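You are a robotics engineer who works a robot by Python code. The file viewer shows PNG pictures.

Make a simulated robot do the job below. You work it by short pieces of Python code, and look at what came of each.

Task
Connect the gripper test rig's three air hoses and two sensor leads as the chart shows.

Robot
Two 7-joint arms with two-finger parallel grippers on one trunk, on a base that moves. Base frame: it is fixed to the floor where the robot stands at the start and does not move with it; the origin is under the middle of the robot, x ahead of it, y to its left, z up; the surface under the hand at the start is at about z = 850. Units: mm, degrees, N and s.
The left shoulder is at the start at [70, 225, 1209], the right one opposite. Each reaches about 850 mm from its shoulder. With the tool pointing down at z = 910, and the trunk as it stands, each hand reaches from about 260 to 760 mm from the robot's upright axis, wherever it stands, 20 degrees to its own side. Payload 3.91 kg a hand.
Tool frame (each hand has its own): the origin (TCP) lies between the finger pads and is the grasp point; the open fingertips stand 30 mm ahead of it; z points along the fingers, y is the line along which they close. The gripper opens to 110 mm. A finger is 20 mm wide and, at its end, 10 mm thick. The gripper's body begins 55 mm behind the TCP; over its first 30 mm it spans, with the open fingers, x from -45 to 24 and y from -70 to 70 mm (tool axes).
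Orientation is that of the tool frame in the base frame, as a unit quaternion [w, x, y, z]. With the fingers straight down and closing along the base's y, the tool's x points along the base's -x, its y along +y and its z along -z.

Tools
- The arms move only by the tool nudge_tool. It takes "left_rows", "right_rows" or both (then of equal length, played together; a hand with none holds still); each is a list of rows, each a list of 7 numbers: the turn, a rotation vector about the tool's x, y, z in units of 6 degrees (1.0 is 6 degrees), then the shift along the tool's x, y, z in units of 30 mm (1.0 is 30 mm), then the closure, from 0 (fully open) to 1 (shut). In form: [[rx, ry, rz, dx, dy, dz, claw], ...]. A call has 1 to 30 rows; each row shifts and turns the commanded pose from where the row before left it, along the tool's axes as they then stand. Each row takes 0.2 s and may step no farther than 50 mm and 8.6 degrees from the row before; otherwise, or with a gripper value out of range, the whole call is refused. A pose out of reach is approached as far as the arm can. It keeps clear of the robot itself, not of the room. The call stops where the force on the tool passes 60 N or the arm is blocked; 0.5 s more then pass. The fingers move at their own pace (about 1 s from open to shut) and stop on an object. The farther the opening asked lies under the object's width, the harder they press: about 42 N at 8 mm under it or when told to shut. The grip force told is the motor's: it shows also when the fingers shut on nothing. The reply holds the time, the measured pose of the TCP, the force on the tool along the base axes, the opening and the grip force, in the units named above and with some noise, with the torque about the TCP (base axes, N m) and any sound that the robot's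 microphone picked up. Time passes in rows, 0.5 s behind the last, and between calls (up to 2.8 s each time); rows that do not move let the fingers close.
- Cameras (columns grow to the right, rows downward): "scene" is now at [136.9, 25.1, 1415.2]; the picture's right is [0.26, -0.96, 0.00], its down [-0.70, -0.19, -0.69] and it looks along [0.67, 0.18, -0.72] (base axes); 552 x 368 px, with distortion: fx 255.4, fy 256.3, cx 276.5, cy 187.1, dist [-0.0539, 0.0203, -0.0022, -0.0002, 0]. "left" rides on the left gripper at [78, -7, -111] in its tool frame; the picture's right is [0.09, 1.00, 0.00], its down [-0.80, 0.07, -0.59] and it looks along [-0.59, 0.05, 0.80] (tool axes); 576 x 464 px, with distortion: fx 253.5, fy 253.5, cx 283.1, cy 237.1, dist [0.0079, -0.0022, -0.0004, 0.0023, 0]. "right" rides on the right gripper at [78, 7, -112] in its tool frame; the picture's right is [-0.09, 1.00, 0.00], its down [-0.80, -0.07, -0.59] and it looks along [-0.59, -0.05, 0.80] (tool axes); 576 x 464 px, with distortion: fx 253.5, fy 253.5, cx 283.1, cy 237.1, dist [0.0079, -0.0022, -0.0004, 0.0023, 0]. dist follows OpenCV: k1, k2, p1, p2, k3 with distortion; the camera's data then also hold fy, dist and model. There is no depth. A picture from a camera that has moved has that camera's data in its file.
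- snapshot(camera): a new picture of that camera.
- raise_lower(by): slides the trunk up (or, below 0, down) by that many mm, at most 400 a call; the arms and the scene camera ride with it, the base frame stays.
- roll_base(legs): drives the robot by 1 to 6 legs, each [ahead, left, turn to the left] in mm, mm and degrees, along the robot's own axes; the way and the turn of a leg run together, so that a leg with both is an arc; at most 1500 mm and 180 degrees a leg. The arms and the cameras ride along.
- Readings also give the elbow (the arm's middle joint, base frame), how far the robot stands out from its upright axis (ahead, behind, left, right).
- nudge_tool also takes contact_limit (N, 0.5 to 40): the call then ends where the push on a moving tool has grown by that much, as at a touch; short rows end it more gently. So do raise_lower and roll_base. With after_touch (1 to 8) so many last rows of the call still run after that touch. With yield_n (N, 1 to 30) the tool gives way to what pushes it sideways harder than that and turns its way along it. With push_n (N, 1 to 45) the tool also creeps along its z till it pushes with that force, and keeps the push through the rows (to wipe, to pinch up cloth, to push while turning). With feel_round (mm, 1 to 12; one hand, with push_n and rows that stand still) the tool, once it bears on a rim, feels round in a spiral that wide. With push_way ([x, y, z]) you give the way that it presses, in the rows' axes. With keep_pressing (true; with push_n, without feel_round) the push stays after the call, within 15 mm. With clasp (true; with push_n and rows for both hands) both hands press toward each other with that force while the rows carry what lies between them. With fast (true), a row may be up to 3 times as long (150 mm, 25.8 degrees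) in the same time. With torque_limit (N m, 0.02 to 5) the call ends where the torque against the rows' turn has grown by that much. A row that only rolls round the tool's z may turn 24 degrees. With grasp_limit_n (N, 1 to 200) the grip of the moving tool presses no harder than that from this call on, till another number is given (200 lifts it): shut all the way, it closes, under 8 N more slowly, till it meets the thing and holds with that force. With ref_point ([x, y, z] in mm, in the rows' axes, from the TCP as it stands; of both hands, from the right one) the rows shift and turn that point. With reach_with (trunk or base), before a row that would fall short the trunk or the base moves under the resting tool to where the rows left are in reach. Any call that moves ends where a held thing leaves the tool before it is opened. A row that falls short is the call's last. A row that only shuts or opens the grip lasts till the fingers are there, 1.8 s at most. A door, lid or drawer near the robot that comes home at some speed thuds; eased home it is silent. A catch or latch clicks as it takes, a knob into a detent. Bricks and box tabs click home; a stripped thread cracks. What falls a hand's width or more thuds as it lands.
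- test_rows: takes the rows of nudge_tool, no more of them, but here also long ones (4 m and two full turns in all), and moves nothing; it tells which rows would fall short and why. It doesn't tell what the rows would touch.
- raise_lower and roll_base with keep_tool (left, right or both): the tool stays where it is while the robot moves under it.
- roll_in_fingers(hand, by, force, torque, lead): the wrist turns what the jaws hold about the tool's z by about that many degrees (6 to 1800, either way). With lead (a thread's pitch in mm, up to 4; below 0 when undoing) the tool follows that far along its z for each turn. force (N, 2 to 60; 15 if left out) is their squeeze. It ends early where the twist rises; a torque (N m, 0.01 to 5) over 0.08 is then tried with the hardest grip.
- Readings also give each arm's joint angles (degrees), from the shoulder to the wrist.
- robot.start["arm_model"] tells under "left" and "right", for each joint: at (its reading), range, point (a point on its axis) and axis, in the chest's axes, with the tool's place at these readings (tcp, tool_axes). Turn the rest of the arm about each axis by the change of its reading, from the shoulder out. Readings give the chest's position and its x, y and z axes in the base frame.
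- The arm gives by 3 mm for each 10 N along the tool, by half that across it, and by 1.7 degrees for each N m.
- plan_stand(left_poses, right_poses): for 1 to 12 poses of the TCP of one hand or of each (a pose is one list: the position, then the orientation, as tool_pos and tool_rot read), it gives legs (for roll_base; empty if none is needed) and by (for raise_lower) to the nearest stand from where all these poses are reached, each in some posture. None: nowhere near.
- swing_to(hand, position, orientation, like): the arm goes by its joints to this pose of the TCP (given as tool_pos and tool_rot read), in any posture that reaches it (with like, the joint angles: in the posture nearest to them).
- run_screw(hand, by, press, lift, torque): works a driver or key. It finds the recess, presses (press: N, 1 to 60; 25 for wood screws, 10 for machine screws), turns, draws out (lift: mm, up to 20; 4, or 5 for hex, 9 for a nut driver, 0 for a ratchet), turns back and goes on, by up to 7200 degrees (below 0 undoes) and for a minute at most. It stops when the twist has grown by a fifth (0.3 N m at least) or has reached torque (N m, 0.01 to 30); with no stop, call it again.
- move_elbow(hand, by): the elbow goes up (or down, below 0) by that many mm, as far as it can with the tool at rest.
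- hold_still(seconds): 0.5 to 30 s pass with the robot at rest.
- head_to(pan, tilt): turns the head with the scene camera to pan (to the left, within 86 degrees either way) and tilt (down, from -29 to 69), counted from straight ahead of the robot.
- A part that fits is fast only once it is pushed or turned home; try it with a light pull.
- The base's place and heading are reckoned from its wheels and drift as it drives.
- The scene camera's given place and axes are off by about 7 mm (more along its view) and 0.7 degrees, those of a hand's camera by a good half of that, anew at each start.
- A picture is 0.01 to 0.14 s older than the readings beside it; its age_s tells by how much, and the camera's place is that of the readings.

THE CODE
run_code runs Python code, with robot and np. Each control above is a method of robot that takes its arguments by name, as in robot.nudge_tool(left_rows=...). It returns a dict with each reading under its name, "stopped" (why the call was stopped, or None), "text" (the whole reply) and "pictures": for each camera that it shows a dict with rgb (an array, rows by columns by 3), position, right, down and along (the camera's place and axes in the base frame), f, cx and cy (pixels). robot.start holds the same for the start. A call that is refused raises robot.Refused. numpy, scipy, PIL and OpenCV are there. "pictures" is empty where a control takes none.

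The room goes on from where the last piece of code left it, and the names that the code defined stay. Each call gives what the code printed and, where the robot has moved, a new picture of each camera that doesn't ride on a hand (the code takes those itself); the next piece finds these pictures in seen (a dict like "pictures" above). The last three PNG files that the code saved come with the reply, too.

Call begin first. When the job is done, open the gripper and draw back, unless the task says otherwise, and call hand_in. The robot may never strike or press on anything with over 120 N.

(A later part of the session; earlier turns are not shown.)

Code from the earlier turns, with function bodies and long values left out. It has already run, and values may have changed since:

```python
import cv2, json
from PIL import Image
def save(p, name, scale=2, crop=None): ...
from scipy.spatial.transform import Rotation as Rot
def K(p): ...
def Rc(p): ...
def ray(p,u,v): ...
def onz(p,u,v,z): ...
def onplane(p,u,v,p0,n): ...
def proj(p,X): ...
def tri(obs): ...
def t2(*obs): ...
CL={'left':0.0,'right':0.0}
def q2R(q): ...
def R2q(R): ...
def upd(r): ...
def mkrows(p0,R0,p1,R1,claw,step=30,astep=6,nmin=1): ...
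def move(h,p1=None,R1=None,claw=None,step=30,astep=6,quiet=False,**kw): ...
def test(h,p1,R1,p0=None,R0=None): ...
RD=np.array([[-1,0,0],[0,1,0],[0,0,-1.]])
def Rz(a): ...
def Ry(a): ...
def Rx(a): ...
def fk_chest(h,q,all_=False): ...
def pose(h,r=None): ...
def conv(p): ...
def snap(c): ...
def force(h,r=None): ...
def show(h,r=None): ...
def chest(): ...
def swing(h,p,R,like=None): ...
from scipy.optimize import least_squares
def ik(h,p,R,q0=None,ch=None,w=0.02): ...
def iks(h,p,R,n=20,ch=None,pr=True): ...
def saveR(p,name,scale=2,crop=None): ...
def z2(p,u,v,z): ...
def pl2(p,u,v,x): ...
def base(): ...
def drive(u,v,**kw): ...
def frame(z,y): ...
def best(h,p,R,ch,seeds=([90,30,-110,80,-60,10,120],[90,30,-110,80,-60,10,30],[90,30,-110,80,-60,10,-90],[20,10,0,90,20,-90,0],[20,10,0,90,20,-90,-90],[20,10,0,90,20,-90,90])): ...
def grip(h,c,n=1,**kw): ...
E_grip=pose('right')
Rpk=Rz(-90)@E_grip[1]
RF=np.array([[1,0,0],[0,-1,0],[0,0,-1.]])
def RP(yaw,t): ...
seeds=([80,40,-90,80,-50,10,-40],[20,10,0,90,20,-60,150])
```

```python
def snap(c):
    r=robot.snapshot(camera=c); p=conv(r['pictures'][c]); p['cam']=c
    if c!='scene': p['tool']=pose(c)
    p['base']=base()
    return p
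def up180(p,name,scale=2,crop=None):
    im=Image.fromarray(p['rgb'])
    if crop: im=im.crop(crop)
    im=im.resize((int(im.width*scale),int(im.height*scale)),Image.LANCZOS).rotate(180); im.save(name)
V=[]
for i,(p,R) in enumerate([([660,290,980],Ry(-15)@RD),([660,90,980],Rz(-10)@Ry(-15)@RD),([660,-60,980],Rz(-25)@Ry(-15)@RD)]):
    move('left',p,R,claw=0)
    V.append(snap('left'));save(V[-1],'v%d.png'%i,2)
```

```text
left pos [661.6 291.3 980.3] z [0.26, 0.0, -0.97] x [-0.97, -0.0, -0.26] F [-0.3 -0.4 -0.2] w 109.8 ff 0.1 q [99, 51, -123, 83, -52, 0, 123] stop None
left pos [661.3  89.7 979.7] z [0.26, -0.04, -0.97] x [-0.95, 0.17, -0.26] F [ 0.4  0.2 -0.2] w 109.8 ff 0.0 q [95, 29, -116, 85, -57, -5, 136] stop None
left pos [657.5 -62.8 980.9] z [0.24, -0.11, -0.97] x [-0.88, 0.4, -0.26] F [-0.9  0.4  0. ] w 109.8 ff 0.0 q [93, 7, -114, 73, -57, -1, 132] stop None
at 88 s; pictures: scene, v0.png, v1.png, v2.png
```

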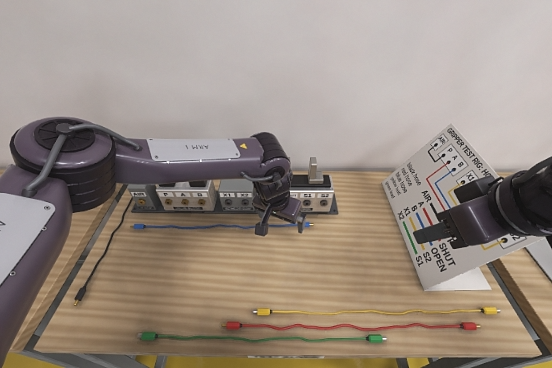

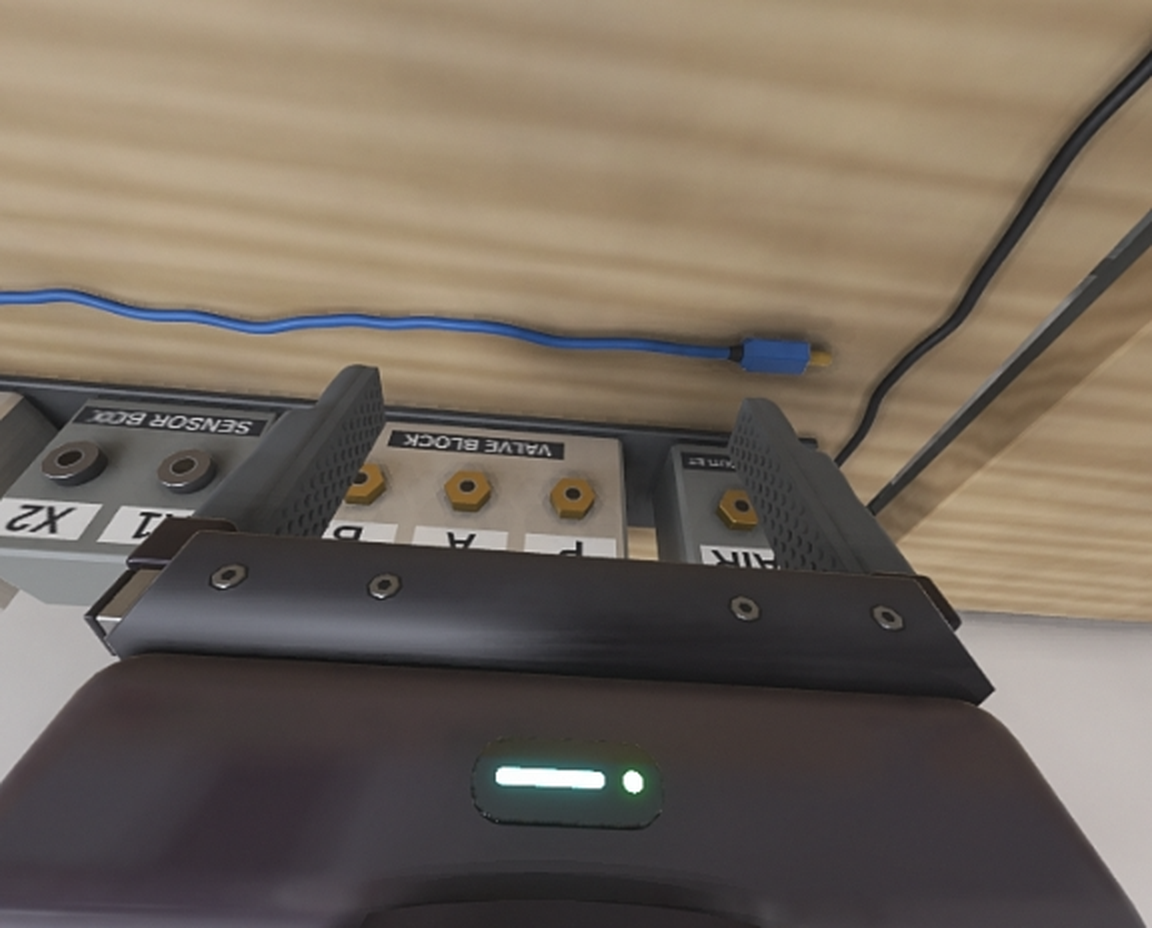

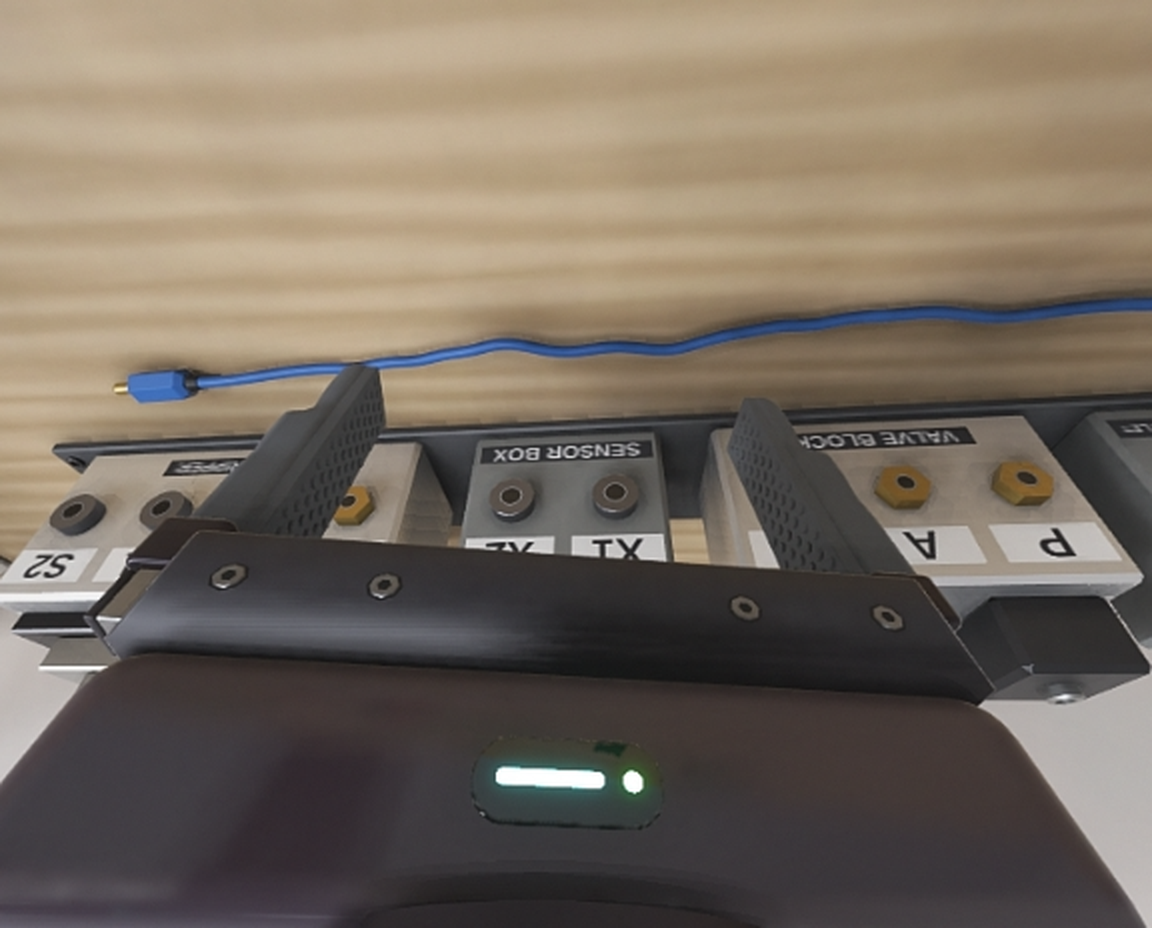

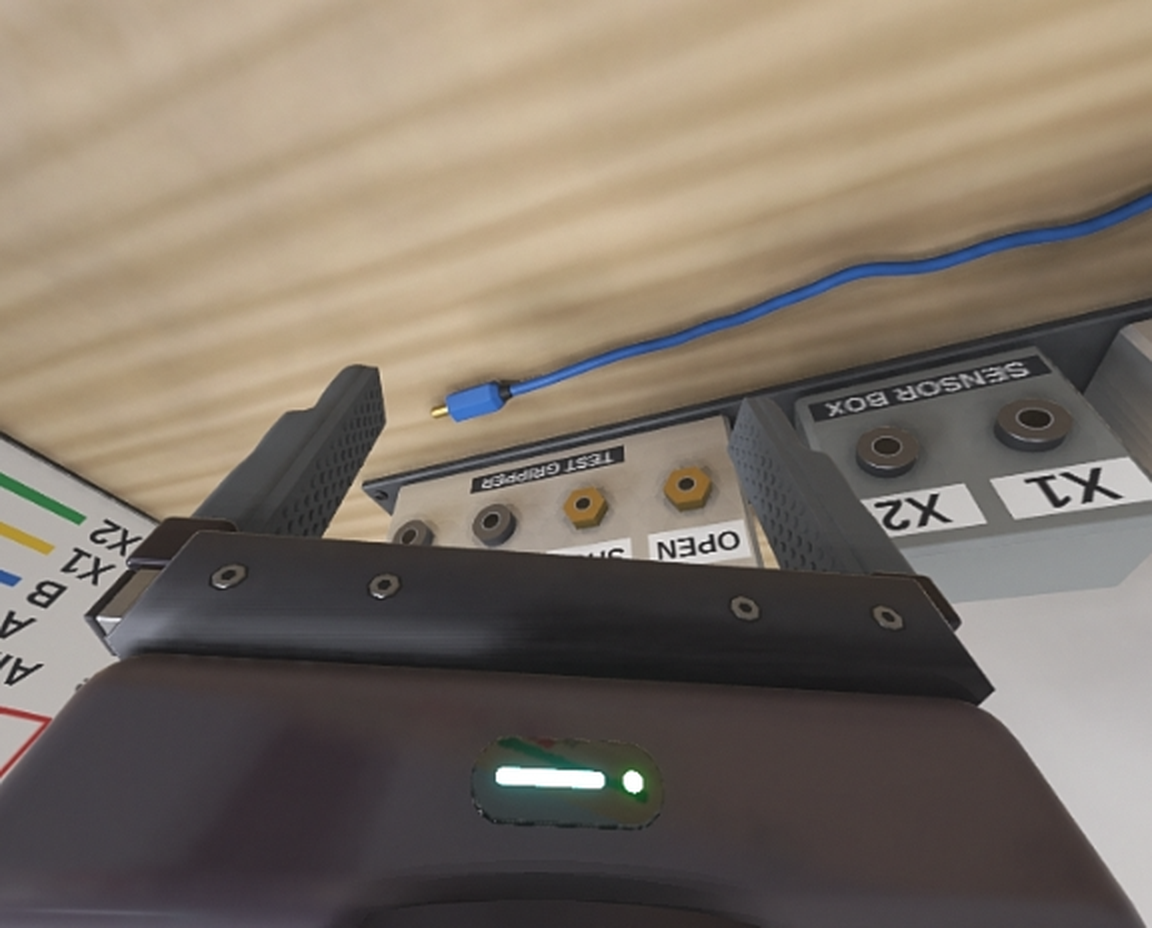

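```python
views=[([690,-110,960],Rz(-15)@Ry(-35)@RD),([690,-20,950],Rz(-50)@Ry(-30)@RD),([690,80,950],Rz(0)@Ry(-50)@RD),([680,200,960],Rz(25)@Ry(-35)@RD),([690,330,950],Rz(0)@Ry(-40)@RD),([690,330,960],Rz(-55)@Ry(-25)@RD)]
for i,(p,R) in enumerate(views):
    r=move('left',p,R,claw=0)
    V.append(snap('left'))
def mosaic(ps,name,scale=1,crop=None,cols=3):
    ims=[Image.fromarray(p['rgb'] if isinstance(p,dict) else p) for p in ps]
    if crop: ims=[i.crop(crop) for i in ims]
    ims=[i.resize((int(i.width*scale),int(i.height*scale)),Image.LANCZOS) for i in ims]
    w,h=ims[0].size;rows=(len(ims)+cols-1)//cols
    M=Image.new('RGB',(w*min(cols,len(ims)),h*rows))
    for k,i in enumerate(ims): M.paste(i,((k%cols)*w,(k//cols)*h))
    M.save(name)
mosaic(V[3:],'m.png',1,(0,0,576,320),2)
```

```text
left pos [ 689.  -108.4  960.3] z [0.55, -0.15, -0.82] x [-0.79, 0.21, -0.57] F [-0.2 -0.3 -0.1] w 109.8 ff 0.0 q [89, 4, -116, 74, -43, -23, 142] stop None
left pos [690.3 -19.3 949.2] z [0.32, -0.39, -0.86] x [-0.55, 0.66, -0.5] F [-0.3  0.2 -0.1] w 109.8 ff 0.0 q [93, 21, -124, 79, -27, 3, 102] stop None
left pos [690.4  79.3 950.7] z [0.77, -0.0, -0.64] x [-0.64, 0.01, -0.77] F [-0.1  0.   0. ] w 109.8 ff 0.0 q [82, 34, -120, 94, -19, -48, 128] stop None
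left pos [681.  202.  958.8] z [0.52, 0.24, -0.82] x [-0.74, -0.35, -0.57] F [-0.1 -0.2  0.1] w 109.8 ff 0.1 q [78, 43, -101, 89, -56, -41, 154] stop None
left pos [689.8 330.2 951. ] z [0.64, -0.0, -0.77] x [-0.77, 0.01, -0.64] F [-0.4  0.4 -1.1] w 109.8 ff 0.2 q [78, 64, -109, 87, -21, -17, 105] stop None
left pos [688.  327.9 959.7] z [0.25, -0.35, -0.9] x [-0.52, 0.74, -0.43] F [-0.3  0.4 -0.7] w 109.8 ff 0.1 q [89, 51, -119, 62, -41, 28, 56] stop None
at 100 s; pictures: scene, m.png
```

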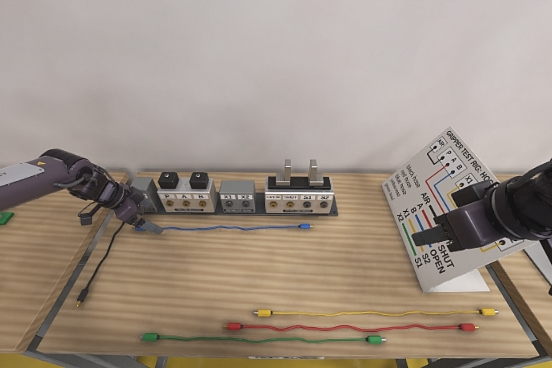

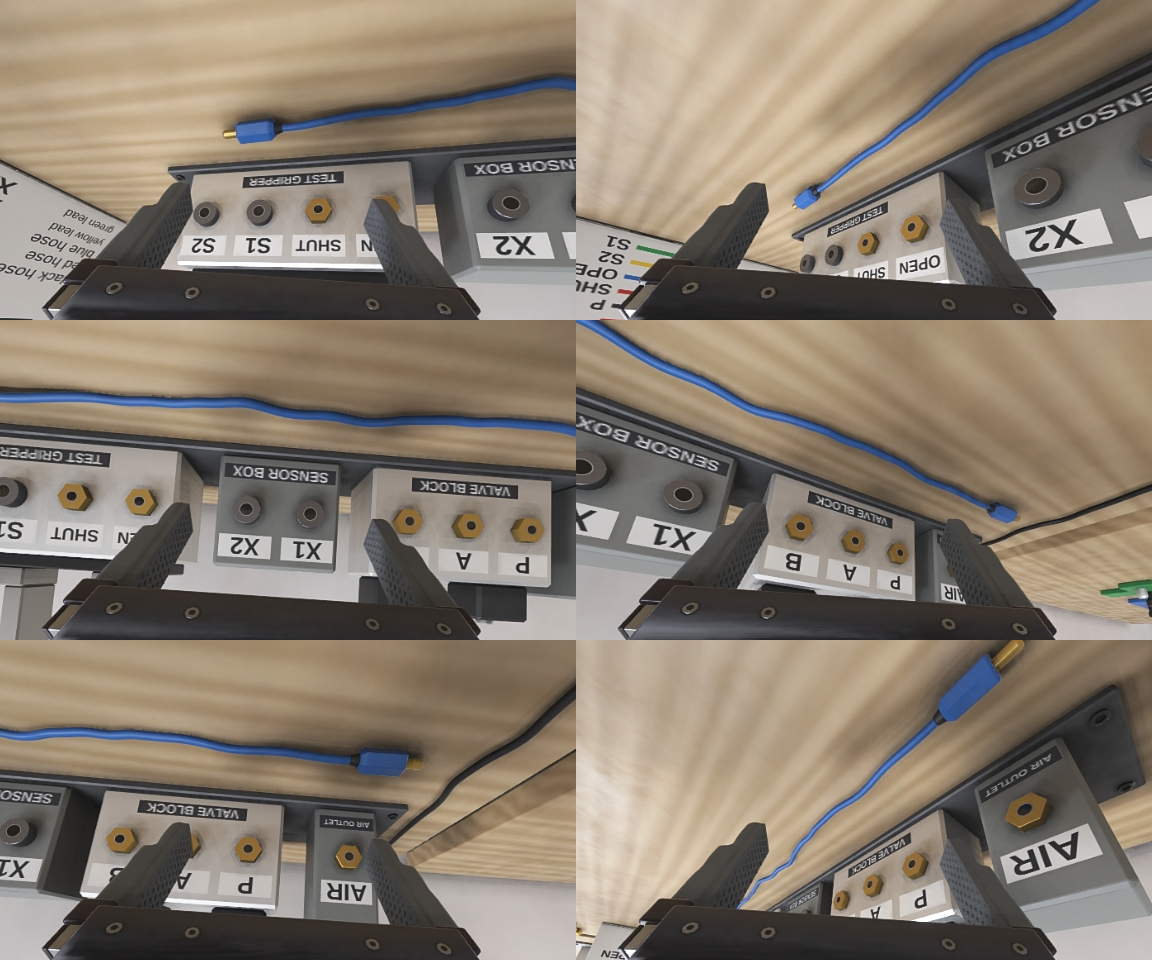

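```python
def hole(p,u,v,r=5):
    g=p['rgb'].astype(float)[...,0]
    k=4;u0,v0=int(round(u)),int(round(v));w=r+4
    if u0-w<0 or v0-w<0 or u0+w+1>g.shape[1]: return None
    c=cv2.resize(g[v0-w:v0+w+1,u0-w:u0+w+1],None,fx=k,fy=k,interpolation=cv2.INTER_CUBIC)
    yy,xx=np.mgrid[:c.shape[0],:c.shape[1]];cx=(u-u0+w+.5)*k-.5;cy=(v-v0+w+.5)*k-.5
    sm=cv2.GaussianBlur(c,(0,0),5);m=np.hypot(xx-cx,yy-cy)<3.0*k
    iy,ix=np.unravel_index(np.argmin(np.where(m,sm,1e9)),c.shape)
    lo=sm[iy,ix];ring=np.hypot(xx-ix,yy-iy)
    hi=np.percentile(c[ring<(r+2)*k],70)
    for fr in(0.5,0.4,0.3,0.2):
        n,lab=cv2.connectedComponents((c<lo+(hi-lo)*fr).astype(np.uint8));b=lab==lab[iy,ix]
        if ring[b].max()<(r+3)*k: break
    return ((xx[b].mean()+.5)/k-.5+u0-w,(yy[b].mean()+.5)/k-.5+v0-w)
ann={0:dict(X2=(34.5,229),X1=(91,232.5),B=(181,241),A=(233.5,244),P=(286,247)),
1:dict(S2=(35,254),X2=(255,247.5),X1=(308.5,245.5),A=(452,241),P=(513,240)),
2:dict(S1=(245,260),SHUT=(292,252),OPEN=(342.5,242),X2=(443,223),X1=(517,208)),
3:dict(S2=(204,212),S1=(258,210),SHUT=(318,208),X2=(511,202)),
4:dict(X2=(463,185),OPEN=(337,226),SHUT=(291,242),S1=(257,254)),
5:dict(SHUT=(71,176),OPEN=(138,181),X2=(246,189),X1=(310,194),B=(409,201),A=(471,205),P=(532,210)),
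6:dict(X1=(107,174),B=(224,206),A=(278,221),P=(324,233)),
7:dict(X1=(13,190),B=(120,199),P=(248,208),AIR=(349,216)),
8:dict(AIR=(450,168),P=(338,224),A=(295,245))}
OBS=[];tiles=[]
for i,d in ann.items():
    for n,(u,v) in d.items():
        h=hole(V[i],u,v)
        if h is None: continue
        OBS.append((i,n,h))
        t=cv2.getRectSubPix(V[i]['rgb'],(25,25),h);t=cv2.resize(t,None,fx=5,fy=5,interpolation=cv2.INTER_CUBIC);cv2.drawMarker(t,(62,62),(255,0,0),0,10,1);tiles.append(t)
mosaic(tiles,'m.png',1,None,9)
names=['AIR','P','A','B','X1','X2','OPEN','SHUT','S1','S2']
SK={}
for n in names:
    SK[n],res=tri([(V[i],*h) for i,m,h in OBS if m==n]);print(n,SK[n],res)
for p in V[:3]:
    a,R=p['tool'];print(R.T@(p['position']-a))
```

```text
AIR [768.2 392.6 910.5] [1.1, 1.1]
P [769.1 302.4 910.5] [0.5, 1.7, 0.6, 1.4, 0.5, 1.5]
A [769.4 247.5 910.2] [0.5, 1.6, 0.4, 1.2, 1.5]
B [767.6 191.2 910.5] [1.6, 0.2, 0.5, 1.5]
X1 [770.2 104.5 909.7] [0.2, 0.9, 0.4, 0.1, 0.6, 0.5]
X2 [770.6  50.  909.8] [0.6, 0.6, 1.2, 0.5, 1.8, 0.6]
OPEN [770.9 -41.2 908.7] [0.4, 0.1, 0.5]
SHUT [770.1 -95.7 909.3] [0.7, 0.8, 0.5, 0.6]
S1 [ 769.5 -150.6  909.5] [0.6, 0.7, 0.6]
S2 [ 770.6 -205.6  909.4] [0.0, 0.0]
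[  78.3   -6.5 -112.1]
[  78.3   -6.3 -114. ]
[  79.4   -6.8 -110.2]
at 100 s; pictures: m.png
```

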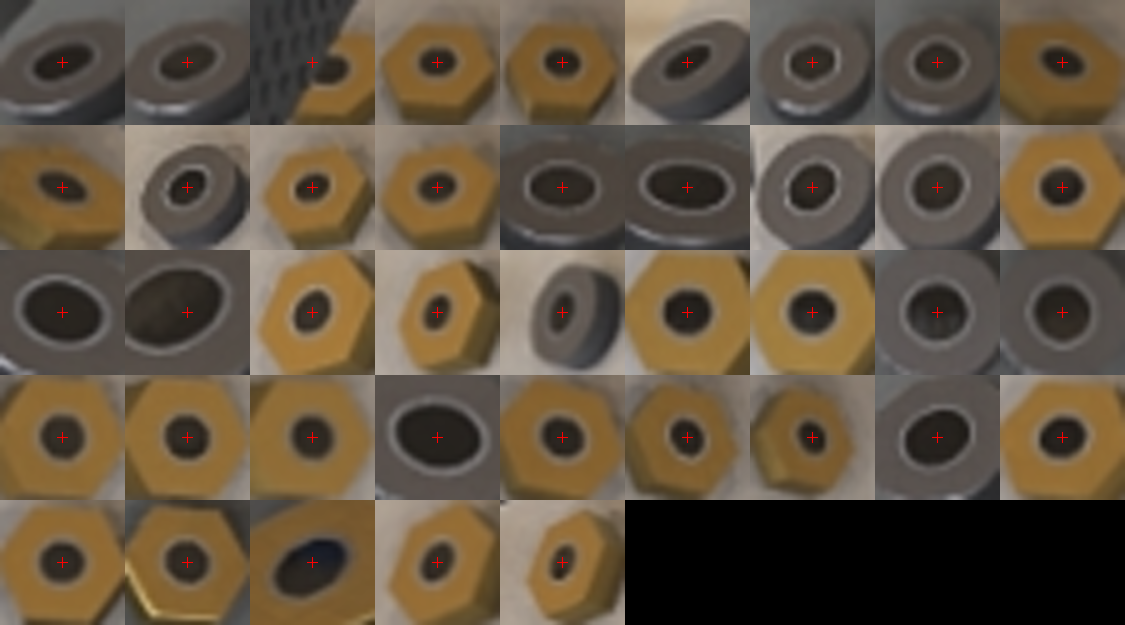

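```python
OBS=[o for o in OBS if (o[0],o[1]) not in[(0,'B'),(4,'X2')]]
def corr(p,x):
    q=dict(p);R=Rc(p);Rn=R@Rot.from_rotvec(np.radians(x[3:6])).as_matrix()
    q['position']=np.array(p['position'])+R@x[:3];q['right'],q['down'],q['along']=Rn.T;return q
def ba(V,OBS,SK,sp=1.0,sa=0.15):
    nm=sorted(set(o[1] for o in OBS));nv=len(V)
    def f(x):
        res=[];cams=[corr(corr(p,x[:6]),x[6+3*len(nm)+6*i:][:6]) for i,p in enumerate(V)]
        for i,n,h in OBS:
            k=nm.index(n);res+=list((proj(cams[i],x[6+3*k:9+3*k])-h)/0.25)
        e=x[6+3*len(nm):].reshape(-1,6)
        return np.r_[res,x[:3]/3,x[3:6]/0.4,(e[:,:3]/sp).ravel(),(e[:,3:]/sa).ravel()]
    x0=np.r_[np.zeros(6),np.concatenate([SK[n] for n in nm]),np.zeros(6*nv)]
    s=least_squares(f,x0);x=s.x;C=np.linalg.inv(s.jac.T@s.jac)
    print('ext',np.round(x[:6],2).tolist(),'sd',np.round(np.sqrt(np.diag(C))[:6],2).tolist(),'rms px',np.sqrt(np.mean(s.fun[:2*len(OBS)]**2))*.25)
    print(np.round(x[6+3*len(nm):].reshape(-1,6),2).tolist())
    return x[:6],{n:x[6+3*k:9+3*k] for k,n in enumerate(nm)}
XL,SK=ba(V,OBS,SK)
for n in names: print(n,SK[n])
for p in V:
    a,R=p['tool'];print(R.T@(p['position']-a),np.round(R.T@p['along'],3).tolist())
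for i in range(3):
    r=upd(robot.hold_still(seconds=0.5));p=snap('left');a,R=p['tool'];print(a,p['position'],R.T@(p['position']-a))
```

```text
ext [2.6, -0.74, 0.49, -0.14, -0.09, -0.16] sd [1.19, 1.63, 1.08, 0.2, 0.15, 0.13] rms px 0.04012372952320274
[[-0.0, -0.33, -0.17, 0.04, -0.02, -0.04], [-0.38, -0.62, 0.42, 0.06, -0.04, -0.03], [0.46, 0.2, -0.3, -0.02, 0.06, 0.0], [-0.17, -0.18, 0.03, 0.02, -0.02, 0.01], [0.02, 0.06, 0.13, -0.02, 0.01, -0.02], [0.01, 0.05, 0.04, 0.0, -0.07, -0.02], [-0.07, 0.78, -0.21, -0.1, 0.01, 0.04], [0.27, -0.42, 0.08, 0.03, 0.04, 0.03], [0.15, 0.39, 0.03, -0.03, 0.01, 0.01]]
AIR [768.6 394.5 910.1]
P [769.7 304.6 909.8]
A [770.  249.5 909.6]
B [770.1 194.3 909.5]
X1 [770.4 106.5 909.4]
X2 [770.5  51.4 909.3]
OPEN [770.8 -38.6 909.2]
SHUT [770.8 -93.6 909.3]
S1 [ 771.2 -148.7  909.1]
S2 [ 770.5 -203.3  909.4]
[  78.3   -6.5 -112.1] [-0.594, 0.052, 0.803]
[  78.3   -6.3 -114. ] [-0.592, 0.054, 0.804]
[  79.4   -6.8 -110.2] [-0.594, 0.05, 0.803]
[  77.6   -5.8 -111.3] [-0.593, 0.05, 0.804]
[  79.5   -7.4 -111.4] [-0.592, 0.052, 0.804]
[  78.3   -7.  -111.9] [-0.591, 0.057, 0.804]
[  80.7   -5.  -111.5] [-0.592, 0.052, 0.804]
[  79.3   -6.9 -112.1] [-0.594, 0.054, 0.803]
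[  78.6   -5.4 -111.2] [-0.592, 0.052, 0.805]
[687.8 327.9 959.7] [ 614.6  421.2 1026.8] [  78.6   -5.4 -111.2]
[687.8 328.  959.7] [ 614.7  421.3 1026.8] [  78.6   -5.4 -111.2]
[687.8 328.  959.7] [ 614.7  421.3 1026.8] [  78.6   -5.4 -111.2]
at 102 s; pictures: scene
```

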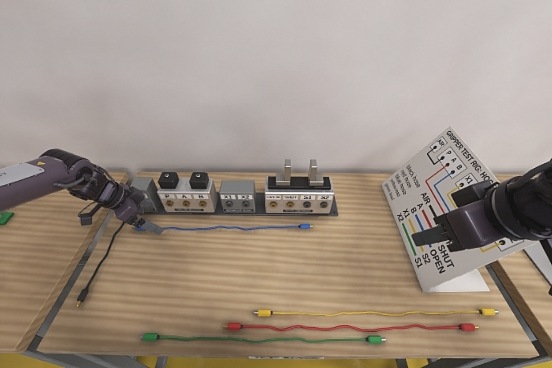

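```python
XL,SK=ba(V,OBS,SK,sp=0.2,sa=0.03)
for n in names: print(n,SK[n])
MNT={}
def fitmount(ps):
    ts=[p['tool'][1].T@(p['position']-p['tool'][0]) for p in ps]
    Rm=Rot.from_matrix([p['tool'][1].T@Rc(p) for p in ps]).mean().as_matrix()
    return np.mean(ts,0),Rm
MNT['left']=fitmount(V);print(MNT['left'][0],np.round(MNT['left'][1].T,3).tolist())
def toolcam(h,x):
    t,Rm=MNT[h];p=dict(V[0]);p['position']=t;p['right'],p['down'],p['along']=Rm.T;return corr(p,x)
tc=toolcam('left',XL);print('cam in tool',tc['position'])
save(V[0],'a.png',6,(150,170,210,230));save(V[0],'b.png',6,(350,185,410,245))
move('left',[560,300,1000],Rz(-20)@Ry(-10)@RD)
move('left',[420,270,930],Rz(-30)@Ry(10)@RD)
G1=snap('left');save(G1,'c.png',2)
```

```text
ext [3.14, -1.16, 0.84, -0.06, -0.1, -0.17] sd [0.45, 0.71, 0.3, 0.13, 0.06, 0.04] rms px 0.11778008826008343
[[-0.03, -0.14, -0.03, 0.02, -0.01, -0.0], [-0.32, -0.44, 0.23, 0.04, -0.04, -0.01], [0.4, 0.21, -0.18, -0.02, 0.05, 0.01], [-0.11, -0.16, 0.01, 0.01, -0.01, -0.01], [0.0, 0.03, -0.0, -0.0, 0.0, -0.0], [-0.17, -0.02, -0.1, 0.0, -0.02, -0.0], [-0.03, 0.69, -0.0, -0.07, -0.0, -0.0], [0.24, -0.38, 0.06, 0.03, 0.03, 0.02], [0.03, 0.21, 0.02, -0.02, 0.0, 0.0]]
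AIR [768.6 394.8 909.3]
P [769.6 305.  909. ]
A [770.  250.  908.8]
B [770.  194.7 908.7]
X1 [770.4 106.9 908.6]
X2 [770.6  51.8 908.5]
OPEN [771.  -38.2 908.3]
SHUT [770.9 -93.1 908.4]
S1 [ 771.1 -148.2  908.3]
S2 [ 769.9 -202.4  909.1]
[  78.9   -6.3 -111.7] [[0.088, 0.996, -0.001], [-0.801, 0.07, -0.595], [-0.593, 0.053, 0.804]]
cam in tool [  79.6   -3.3 -110.4]
left pos [ 558.4  298.9 1000.7] z [0.17, -0.06, -0.98] x [-0.92, 0.34, -0.18] F [-0.8  0.2 -0.7] w 109.8 ff 0.1 q [98, 69, -113, 102, -64, -3, 102] stop None
left pos [421.9 270.6 930.1] z [-0.16, 0.09, -0.98] x [-0.85, 0.49, 0.18] F [ 0.1 -0.  -0.3] w 109.8 ff 0.1 q [88, 64, -118, 112, -73, -9, 106] stop None
at 105 s; pictures: scene, a.png, b.png, c.png
```

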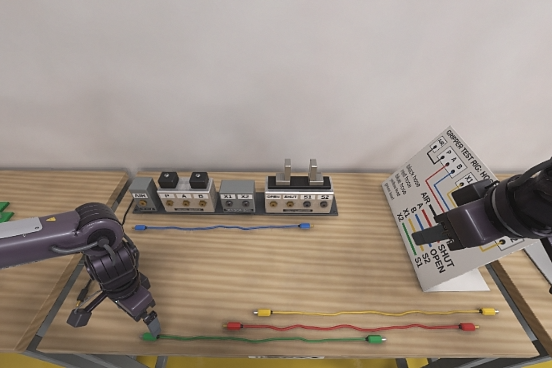

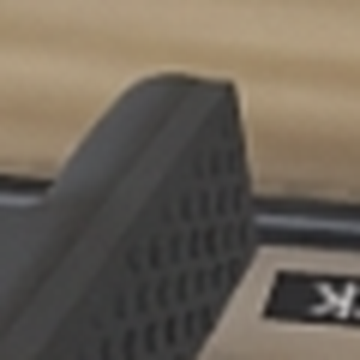

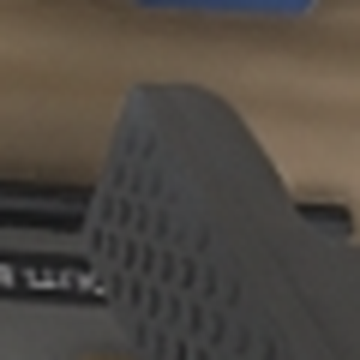

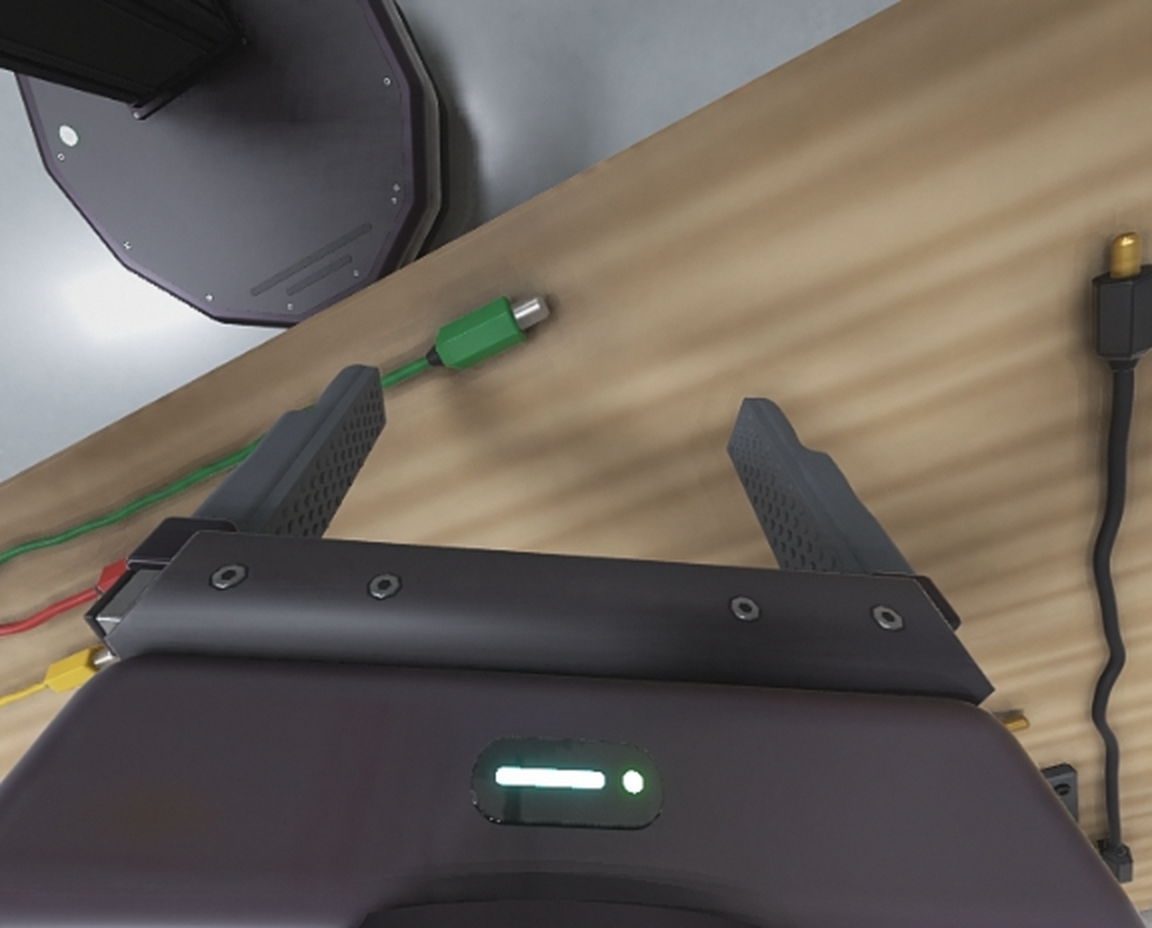

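```python
def crop2px(x,y,x0,y0,s): return (x0+(x+.5)/s-.5,y0+(y+.5)/s-.5)
for nm,(a,b) in dict(near=((234,82),(133,87)),far=((256,243),(84,236))).items():
    print(nm,onplane(tc,*crop2px(*a,150,170,6),[0,-55,0],np.array([0,1.,0])),onplane(tc,*crop2px(*b,350,185,6),[0,55,0],np.array([0,1.,0])))
XC={'left':XL,'right':np.zeros(6),'scene':np.zeros(6)}
def C(p): return corr(p,XC[p['cam']])
move('left',[400,250,900],Rz(-70)@Ry(-10)@RD)
G2=snap('left');save(G2,'c.png',2)
save(G1,'a.png',8,(200,130,300,200))
```

```text
near [  9.3 -55.   32.5] [12.9 55.  24. ]
far [ -9.3 -55.   32.2] [-4.6 55.  23.8]
left pos [400.  250.2 901.6] z [0.06, -0.16, -0.98] x [-0.33, 0.93, -0.17] F [-0.5  0.9  0.1] w 109.8 ff 0.0 q [80, 80, -119, 120, -48, -13, 50] stop None
at 107 s; pictures: scene, c.png, a.png
```

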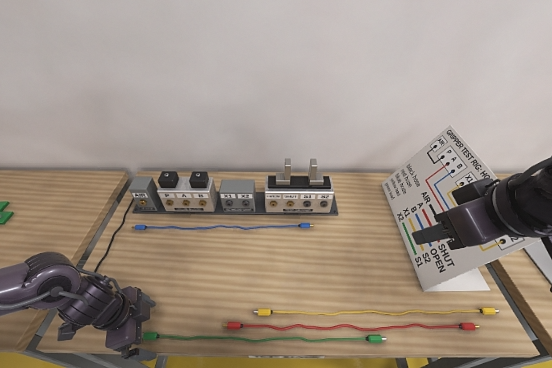

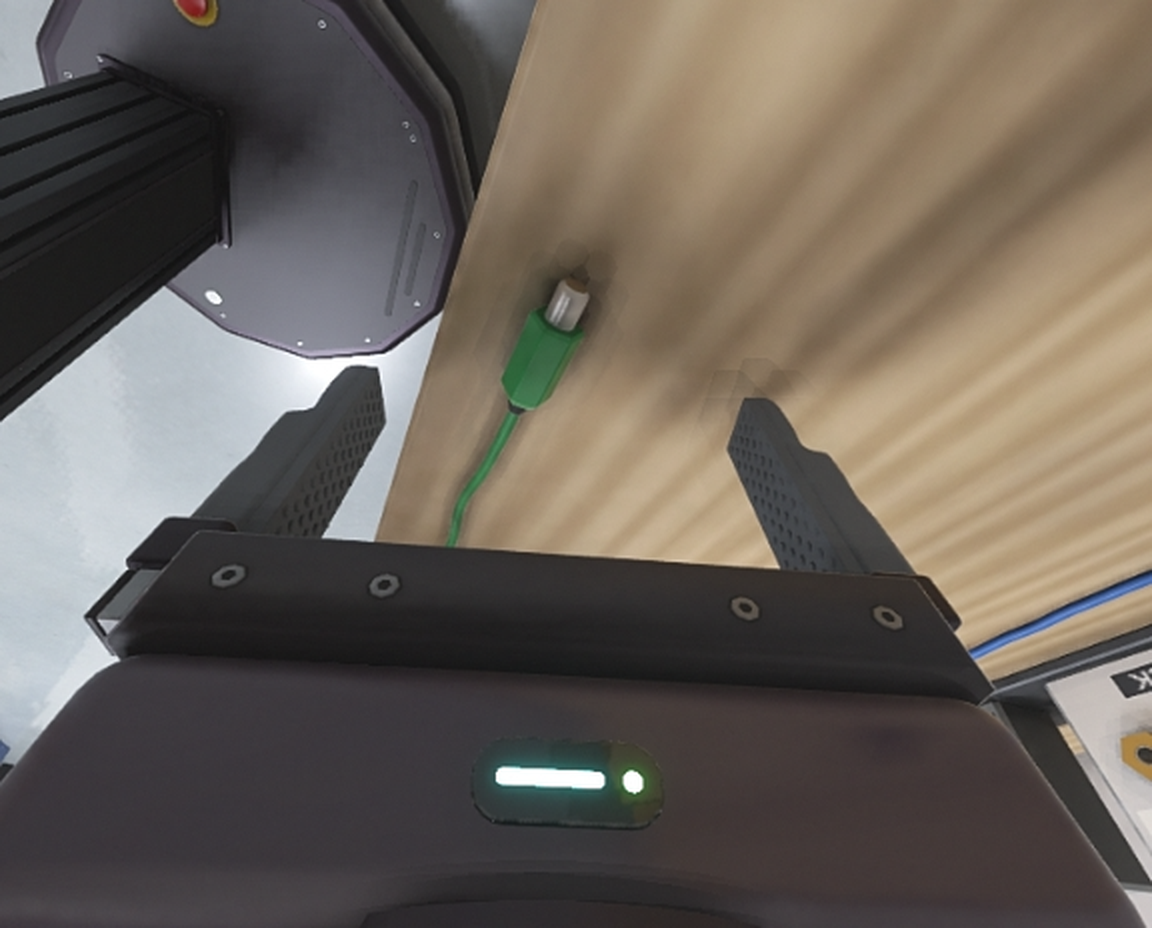

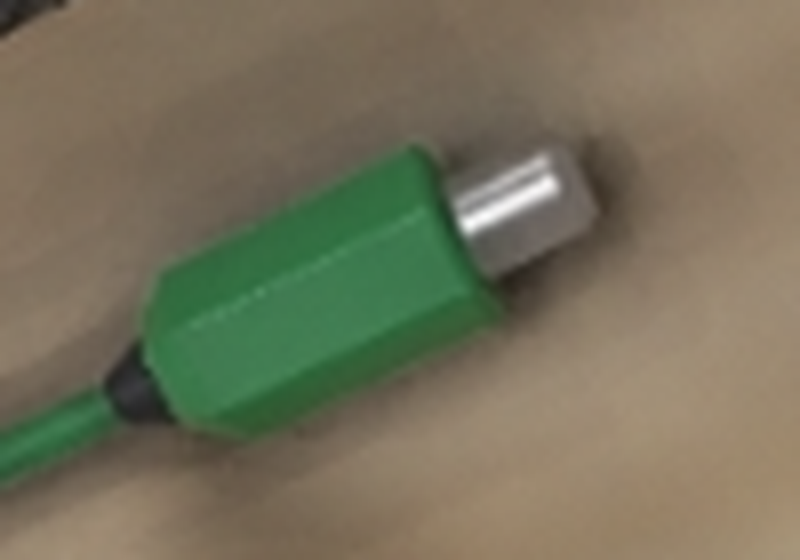

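```python
save(G2,'a.png',8,(235,125,315,215))
save(V[8],'b.png',8,(350,0,460,90))
save(V[7],'c.png',8,(340,95,440,150))
c=C(G1)
for nm,uv in dict(tip=(582,177),front=(460,232),rear=(195,350),cone=(150,375),cone2=(112,397)).items(): print(nm,onz(c,*crop2px(*uv,200,130,8),860))
```

```text
tip [391.8 279.8 860. ]
front [391.4 267.5 860. ]
rear [390.5 239.8 860. ]
cone [390.7 234.8 860. ]
cone2 [391.  230.4 860. ]
at 107 s; pictures: a.png, b.png, c.png
```

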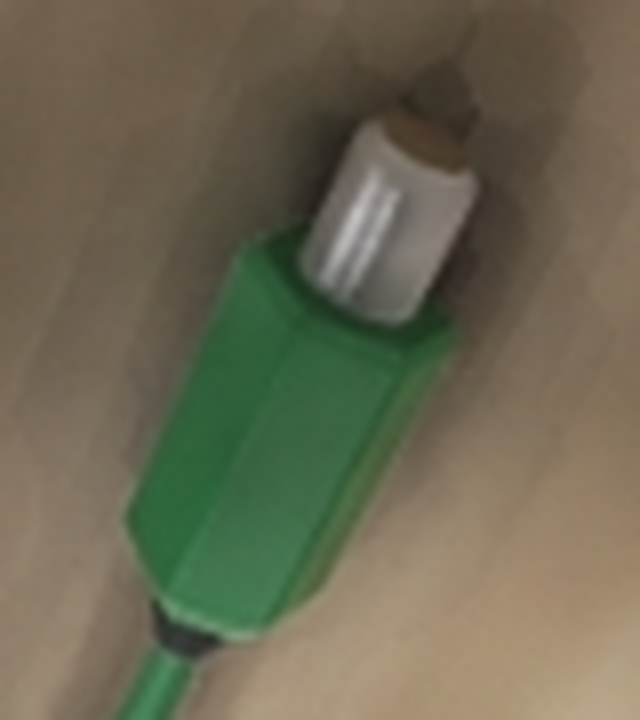

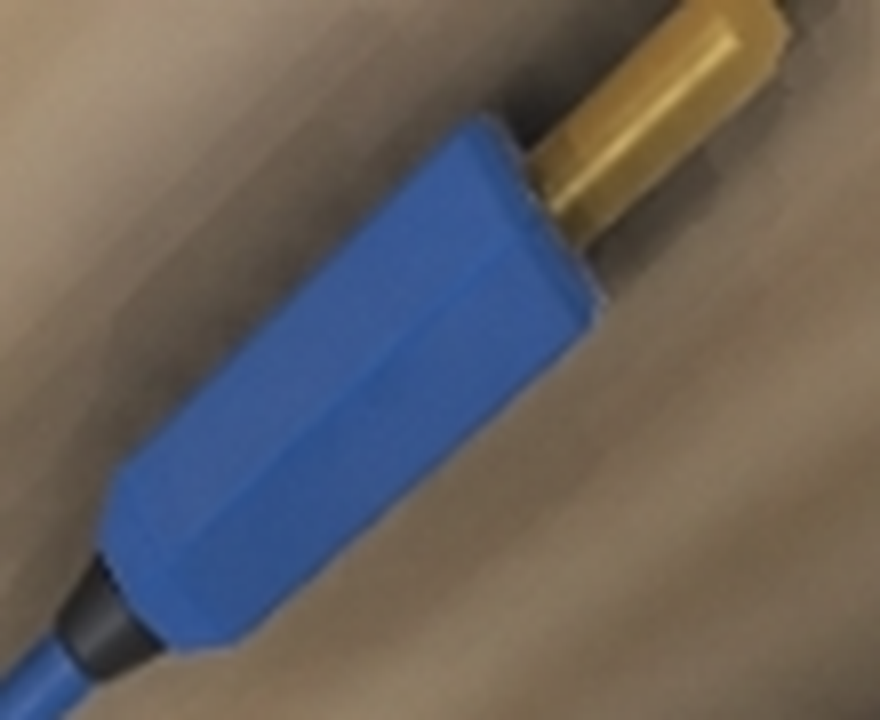

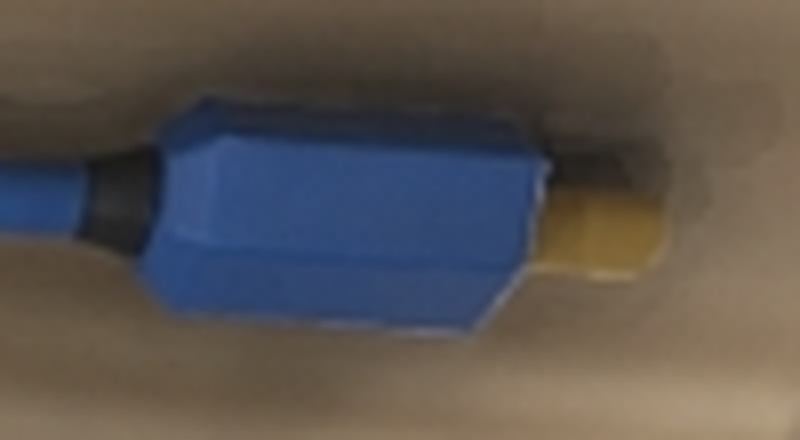

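```python
g1,g2=C(G1),C(G2)
for nm,a,b in[('fl',(418,212),(293,327)),('fr',(468,287),(398,365)),('rl',(185,330),(180,570)),('rr',(232,405),(280,605)),('sideL_f',(412,146),(238,262)),('sideL_r',(163,270),(125,520)),('tip',(582,177),(427,141))]:
    print(nm,tri([(g1,*crop2px(*a,200,130,8)),(g2,*crop2px(*b,235,125,8))]))
b1,b2=C(V[8]),C(V[7])
for nm,a,b in[('top near f',(515,232),(530,263)),('top near r',(175,548),(205,250)),('top far f',(590,325),(472,333)),('top far r',(243,640),(180,315)),('side f',(468,120),(540,155)),('side r',(120,470),(225,135))]:
    print(nm,tri([(b1,*crop2px(*a,350,0,8)),(b2,*crop2px(*b,340,95,8))]))
```

```text
fl (array([387.4, 265.6, 865.3]), [0.4, 0.4])
fr (array([395. , 266.9, 866.9]), [0.3, 0.3])
rl (array([387.7, 241.1, 864.3]), [0.4, 0.4])
rr (array([395.8, 241.8, 865.1]), [0.0, 0.0])
sideL_f (array([382.3, 267.4, 863. ]), [0.4, 0.4])
sideL_r (array([382.6, 241. , 860.5]), [0.3, 0.3])
tip (array([391.4, 279.6, 859.5]), [0.5, 0.5])
top near f (array([705.1, 413.2, 866.1]), [0.8, 0.8])
top near r (array([707.6, 387. , 864.3]), [0.6, 0.6])
top far f (array([714.6, 413.5, 865.7]), [0.2, 0.2])
top far r (array([716. , 387.4, 865.3]), [0.1, 0.1])
side f (array([702.1, 413.2, 857.4]), [0.3, 0.3])
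side r (array([703. , 386.5, 857.2]), [0.2, 0.2])
at 107 s; pictures: none, as the robot has not moved
```

```python
MNT['left']=(np.array([78.4,-6.6,-111.4]),MNT['left'][1])
def tpose(p):
    t,Rm=MNT[p['cam']];R=Rc(p)@Rm.T;return np.array(p['position'])-R@t,R
def true(h): return tpose(snap(h))
def go(h,p1=None,R1=None,claw=None,step=30,astep=6,fine=0,quiet=False,nmin=1,**kw):
    if claw is not None: CL[h]=claw
    for it in range(fine+1):
        p0,R0=true(h)
        p1=p0 if p1 is None else np.array(p1,float);R1=R0 if R1 is None else R1
        if it>0 and np.linalg.norm(p1-p0)<0.25 and np.degrees(Rot.from_matrix(R0.T@R1).magnitude())<0.15: break
        rows=mkrows(p0,R0,p1,R1,CL[h],step,astep,nmin)
        for i in range(0,len(rows),30):
            r=upd(robot.nudge_tool(**{h+'_rows':rows[i:i+30]},**kw))
            if r['stopped']: break
        if r['stopped']: break
    if not quiet: show(h);print('    true',true(h)[0],'target',p1)
    return r
ZA=857.6;RH=9.0
PIN={'hose':(16,4.0),'lead':(12,5.0)}
def plugpts(F,Rp,kind):
    # F: middle of the body's front face; Rp columns: axis, side, up
    Lp,rp=PIN[kind]
    def ring(s,r,n,ph=0):
        a=np.radians(np.arange(n)*360/n+ph);return F+np.outer(np.full(n,s),Rp[:,0])+np.outer(r*np.cos(a),Rp[:,1])+np.outer(r*np.sin(a),Rp[:,2])
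    return dict(f0=ring(0,RH-1,6),f=ring(-1,RH,6),r=ring(-28,RH,6),r2=ring(-32,RH*.7,6),p0=ring(0,rp,16),p1=ring(Lp-1.2,rp,16),p2=ring(Lp,rp-1.2,16),c0=ring(-32,4.8,16),c1=ring(-37.5,3.3,16))
def overlay(p,items,name,center=None,half=(45,35),s=8,pts=(),ret=False):
    c=C(p)
    if center is None: center=proj(c,items[0][0]-8*items[0][1][:,0])
    x0,y0=int(center[0]-half[0]),int(center[1]-half[1])
    im=np.array(Image.fromarray(p['rgb']).crop((x0,y0,x0+2*half[0],y0+2*half[1])).resize((2*half[0]*s,2*half[1]*s),Image.LANCZOS))
    def px(X): return np.round(((np.atleast_2d(proj(c,X))-[x0,y0]+.5)*s-.5)*16).astype(np.int32)
    for F,Rp,kind in items:
        d=plugpts(F,Rp,kind)
        for grp,col in((('f0','f','r','r2'),(255,255,255)),(('p0','p1','p2'),(255,0,255)),(('c0','c1'),(0,255,255))):
            cv2.polylines(im,[cv2.convexHull(px(np.vstack([d[k] for k in grp])))],True,col,1,cv2.LINE_AA,4)
    for X in pts:
        X=np.atleast_2d(X)
        if len(X)==1: cv2.drawMarker(im,tuple(int(a) for a in px(X)[0]//16),(255,0,0),0,12,1)
        else: cv2.polylines(im,[px(X)],True,(255,0,0),1,cv2.LINE_AA,4)
    if name: Image.fromarray(im).save(name)
    print('crop origin',x0,y0,'scale',s)
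    return im
overlay(G1,[(np.array([391.4,267.8,ZA]),Rz(88.5),'lead')],'a.png')
c=C(V[3]);a=onz(c,224,134,ZA);b=onz(c,282,127,ZA);print(a,b,np.linalg.norm(a-b))
d=(a-b)/np.linalg.norm(a-b);BR=(a-16*d,np.degrees(np.arctan2(d[1],d[0])));print(BR)
overlay(V[3],[(BR[0],Rz(BR[1]),'hose')],'b.png')
BL=(np.array([710.3,414.6,ZA]),93)
overlay(V[8],[(BL[0],Rz(BL[1]),'hose')],'c.png',half=(60,45))
print('plate edge',onz(C(V[3]),168,167,858),onz(C(V[7]),407,166,858))
```

```text
crop origin 203 127 scale 8
[ 726.6 -169.7  857.6] [ 725.1 -119.2  857.6] 50.56481129195516
(array([ 726.2, -153.7,  857.6]), np.float64(-88.29338154760785))
crop origin 205 95 scale 8
crop origin 344 -7 scale 8
plate edge [ 765.5 -250.2  858. ] [765.2 448.2 858. ]
at 107 s; pictures: a.png, b.png, c.png
```

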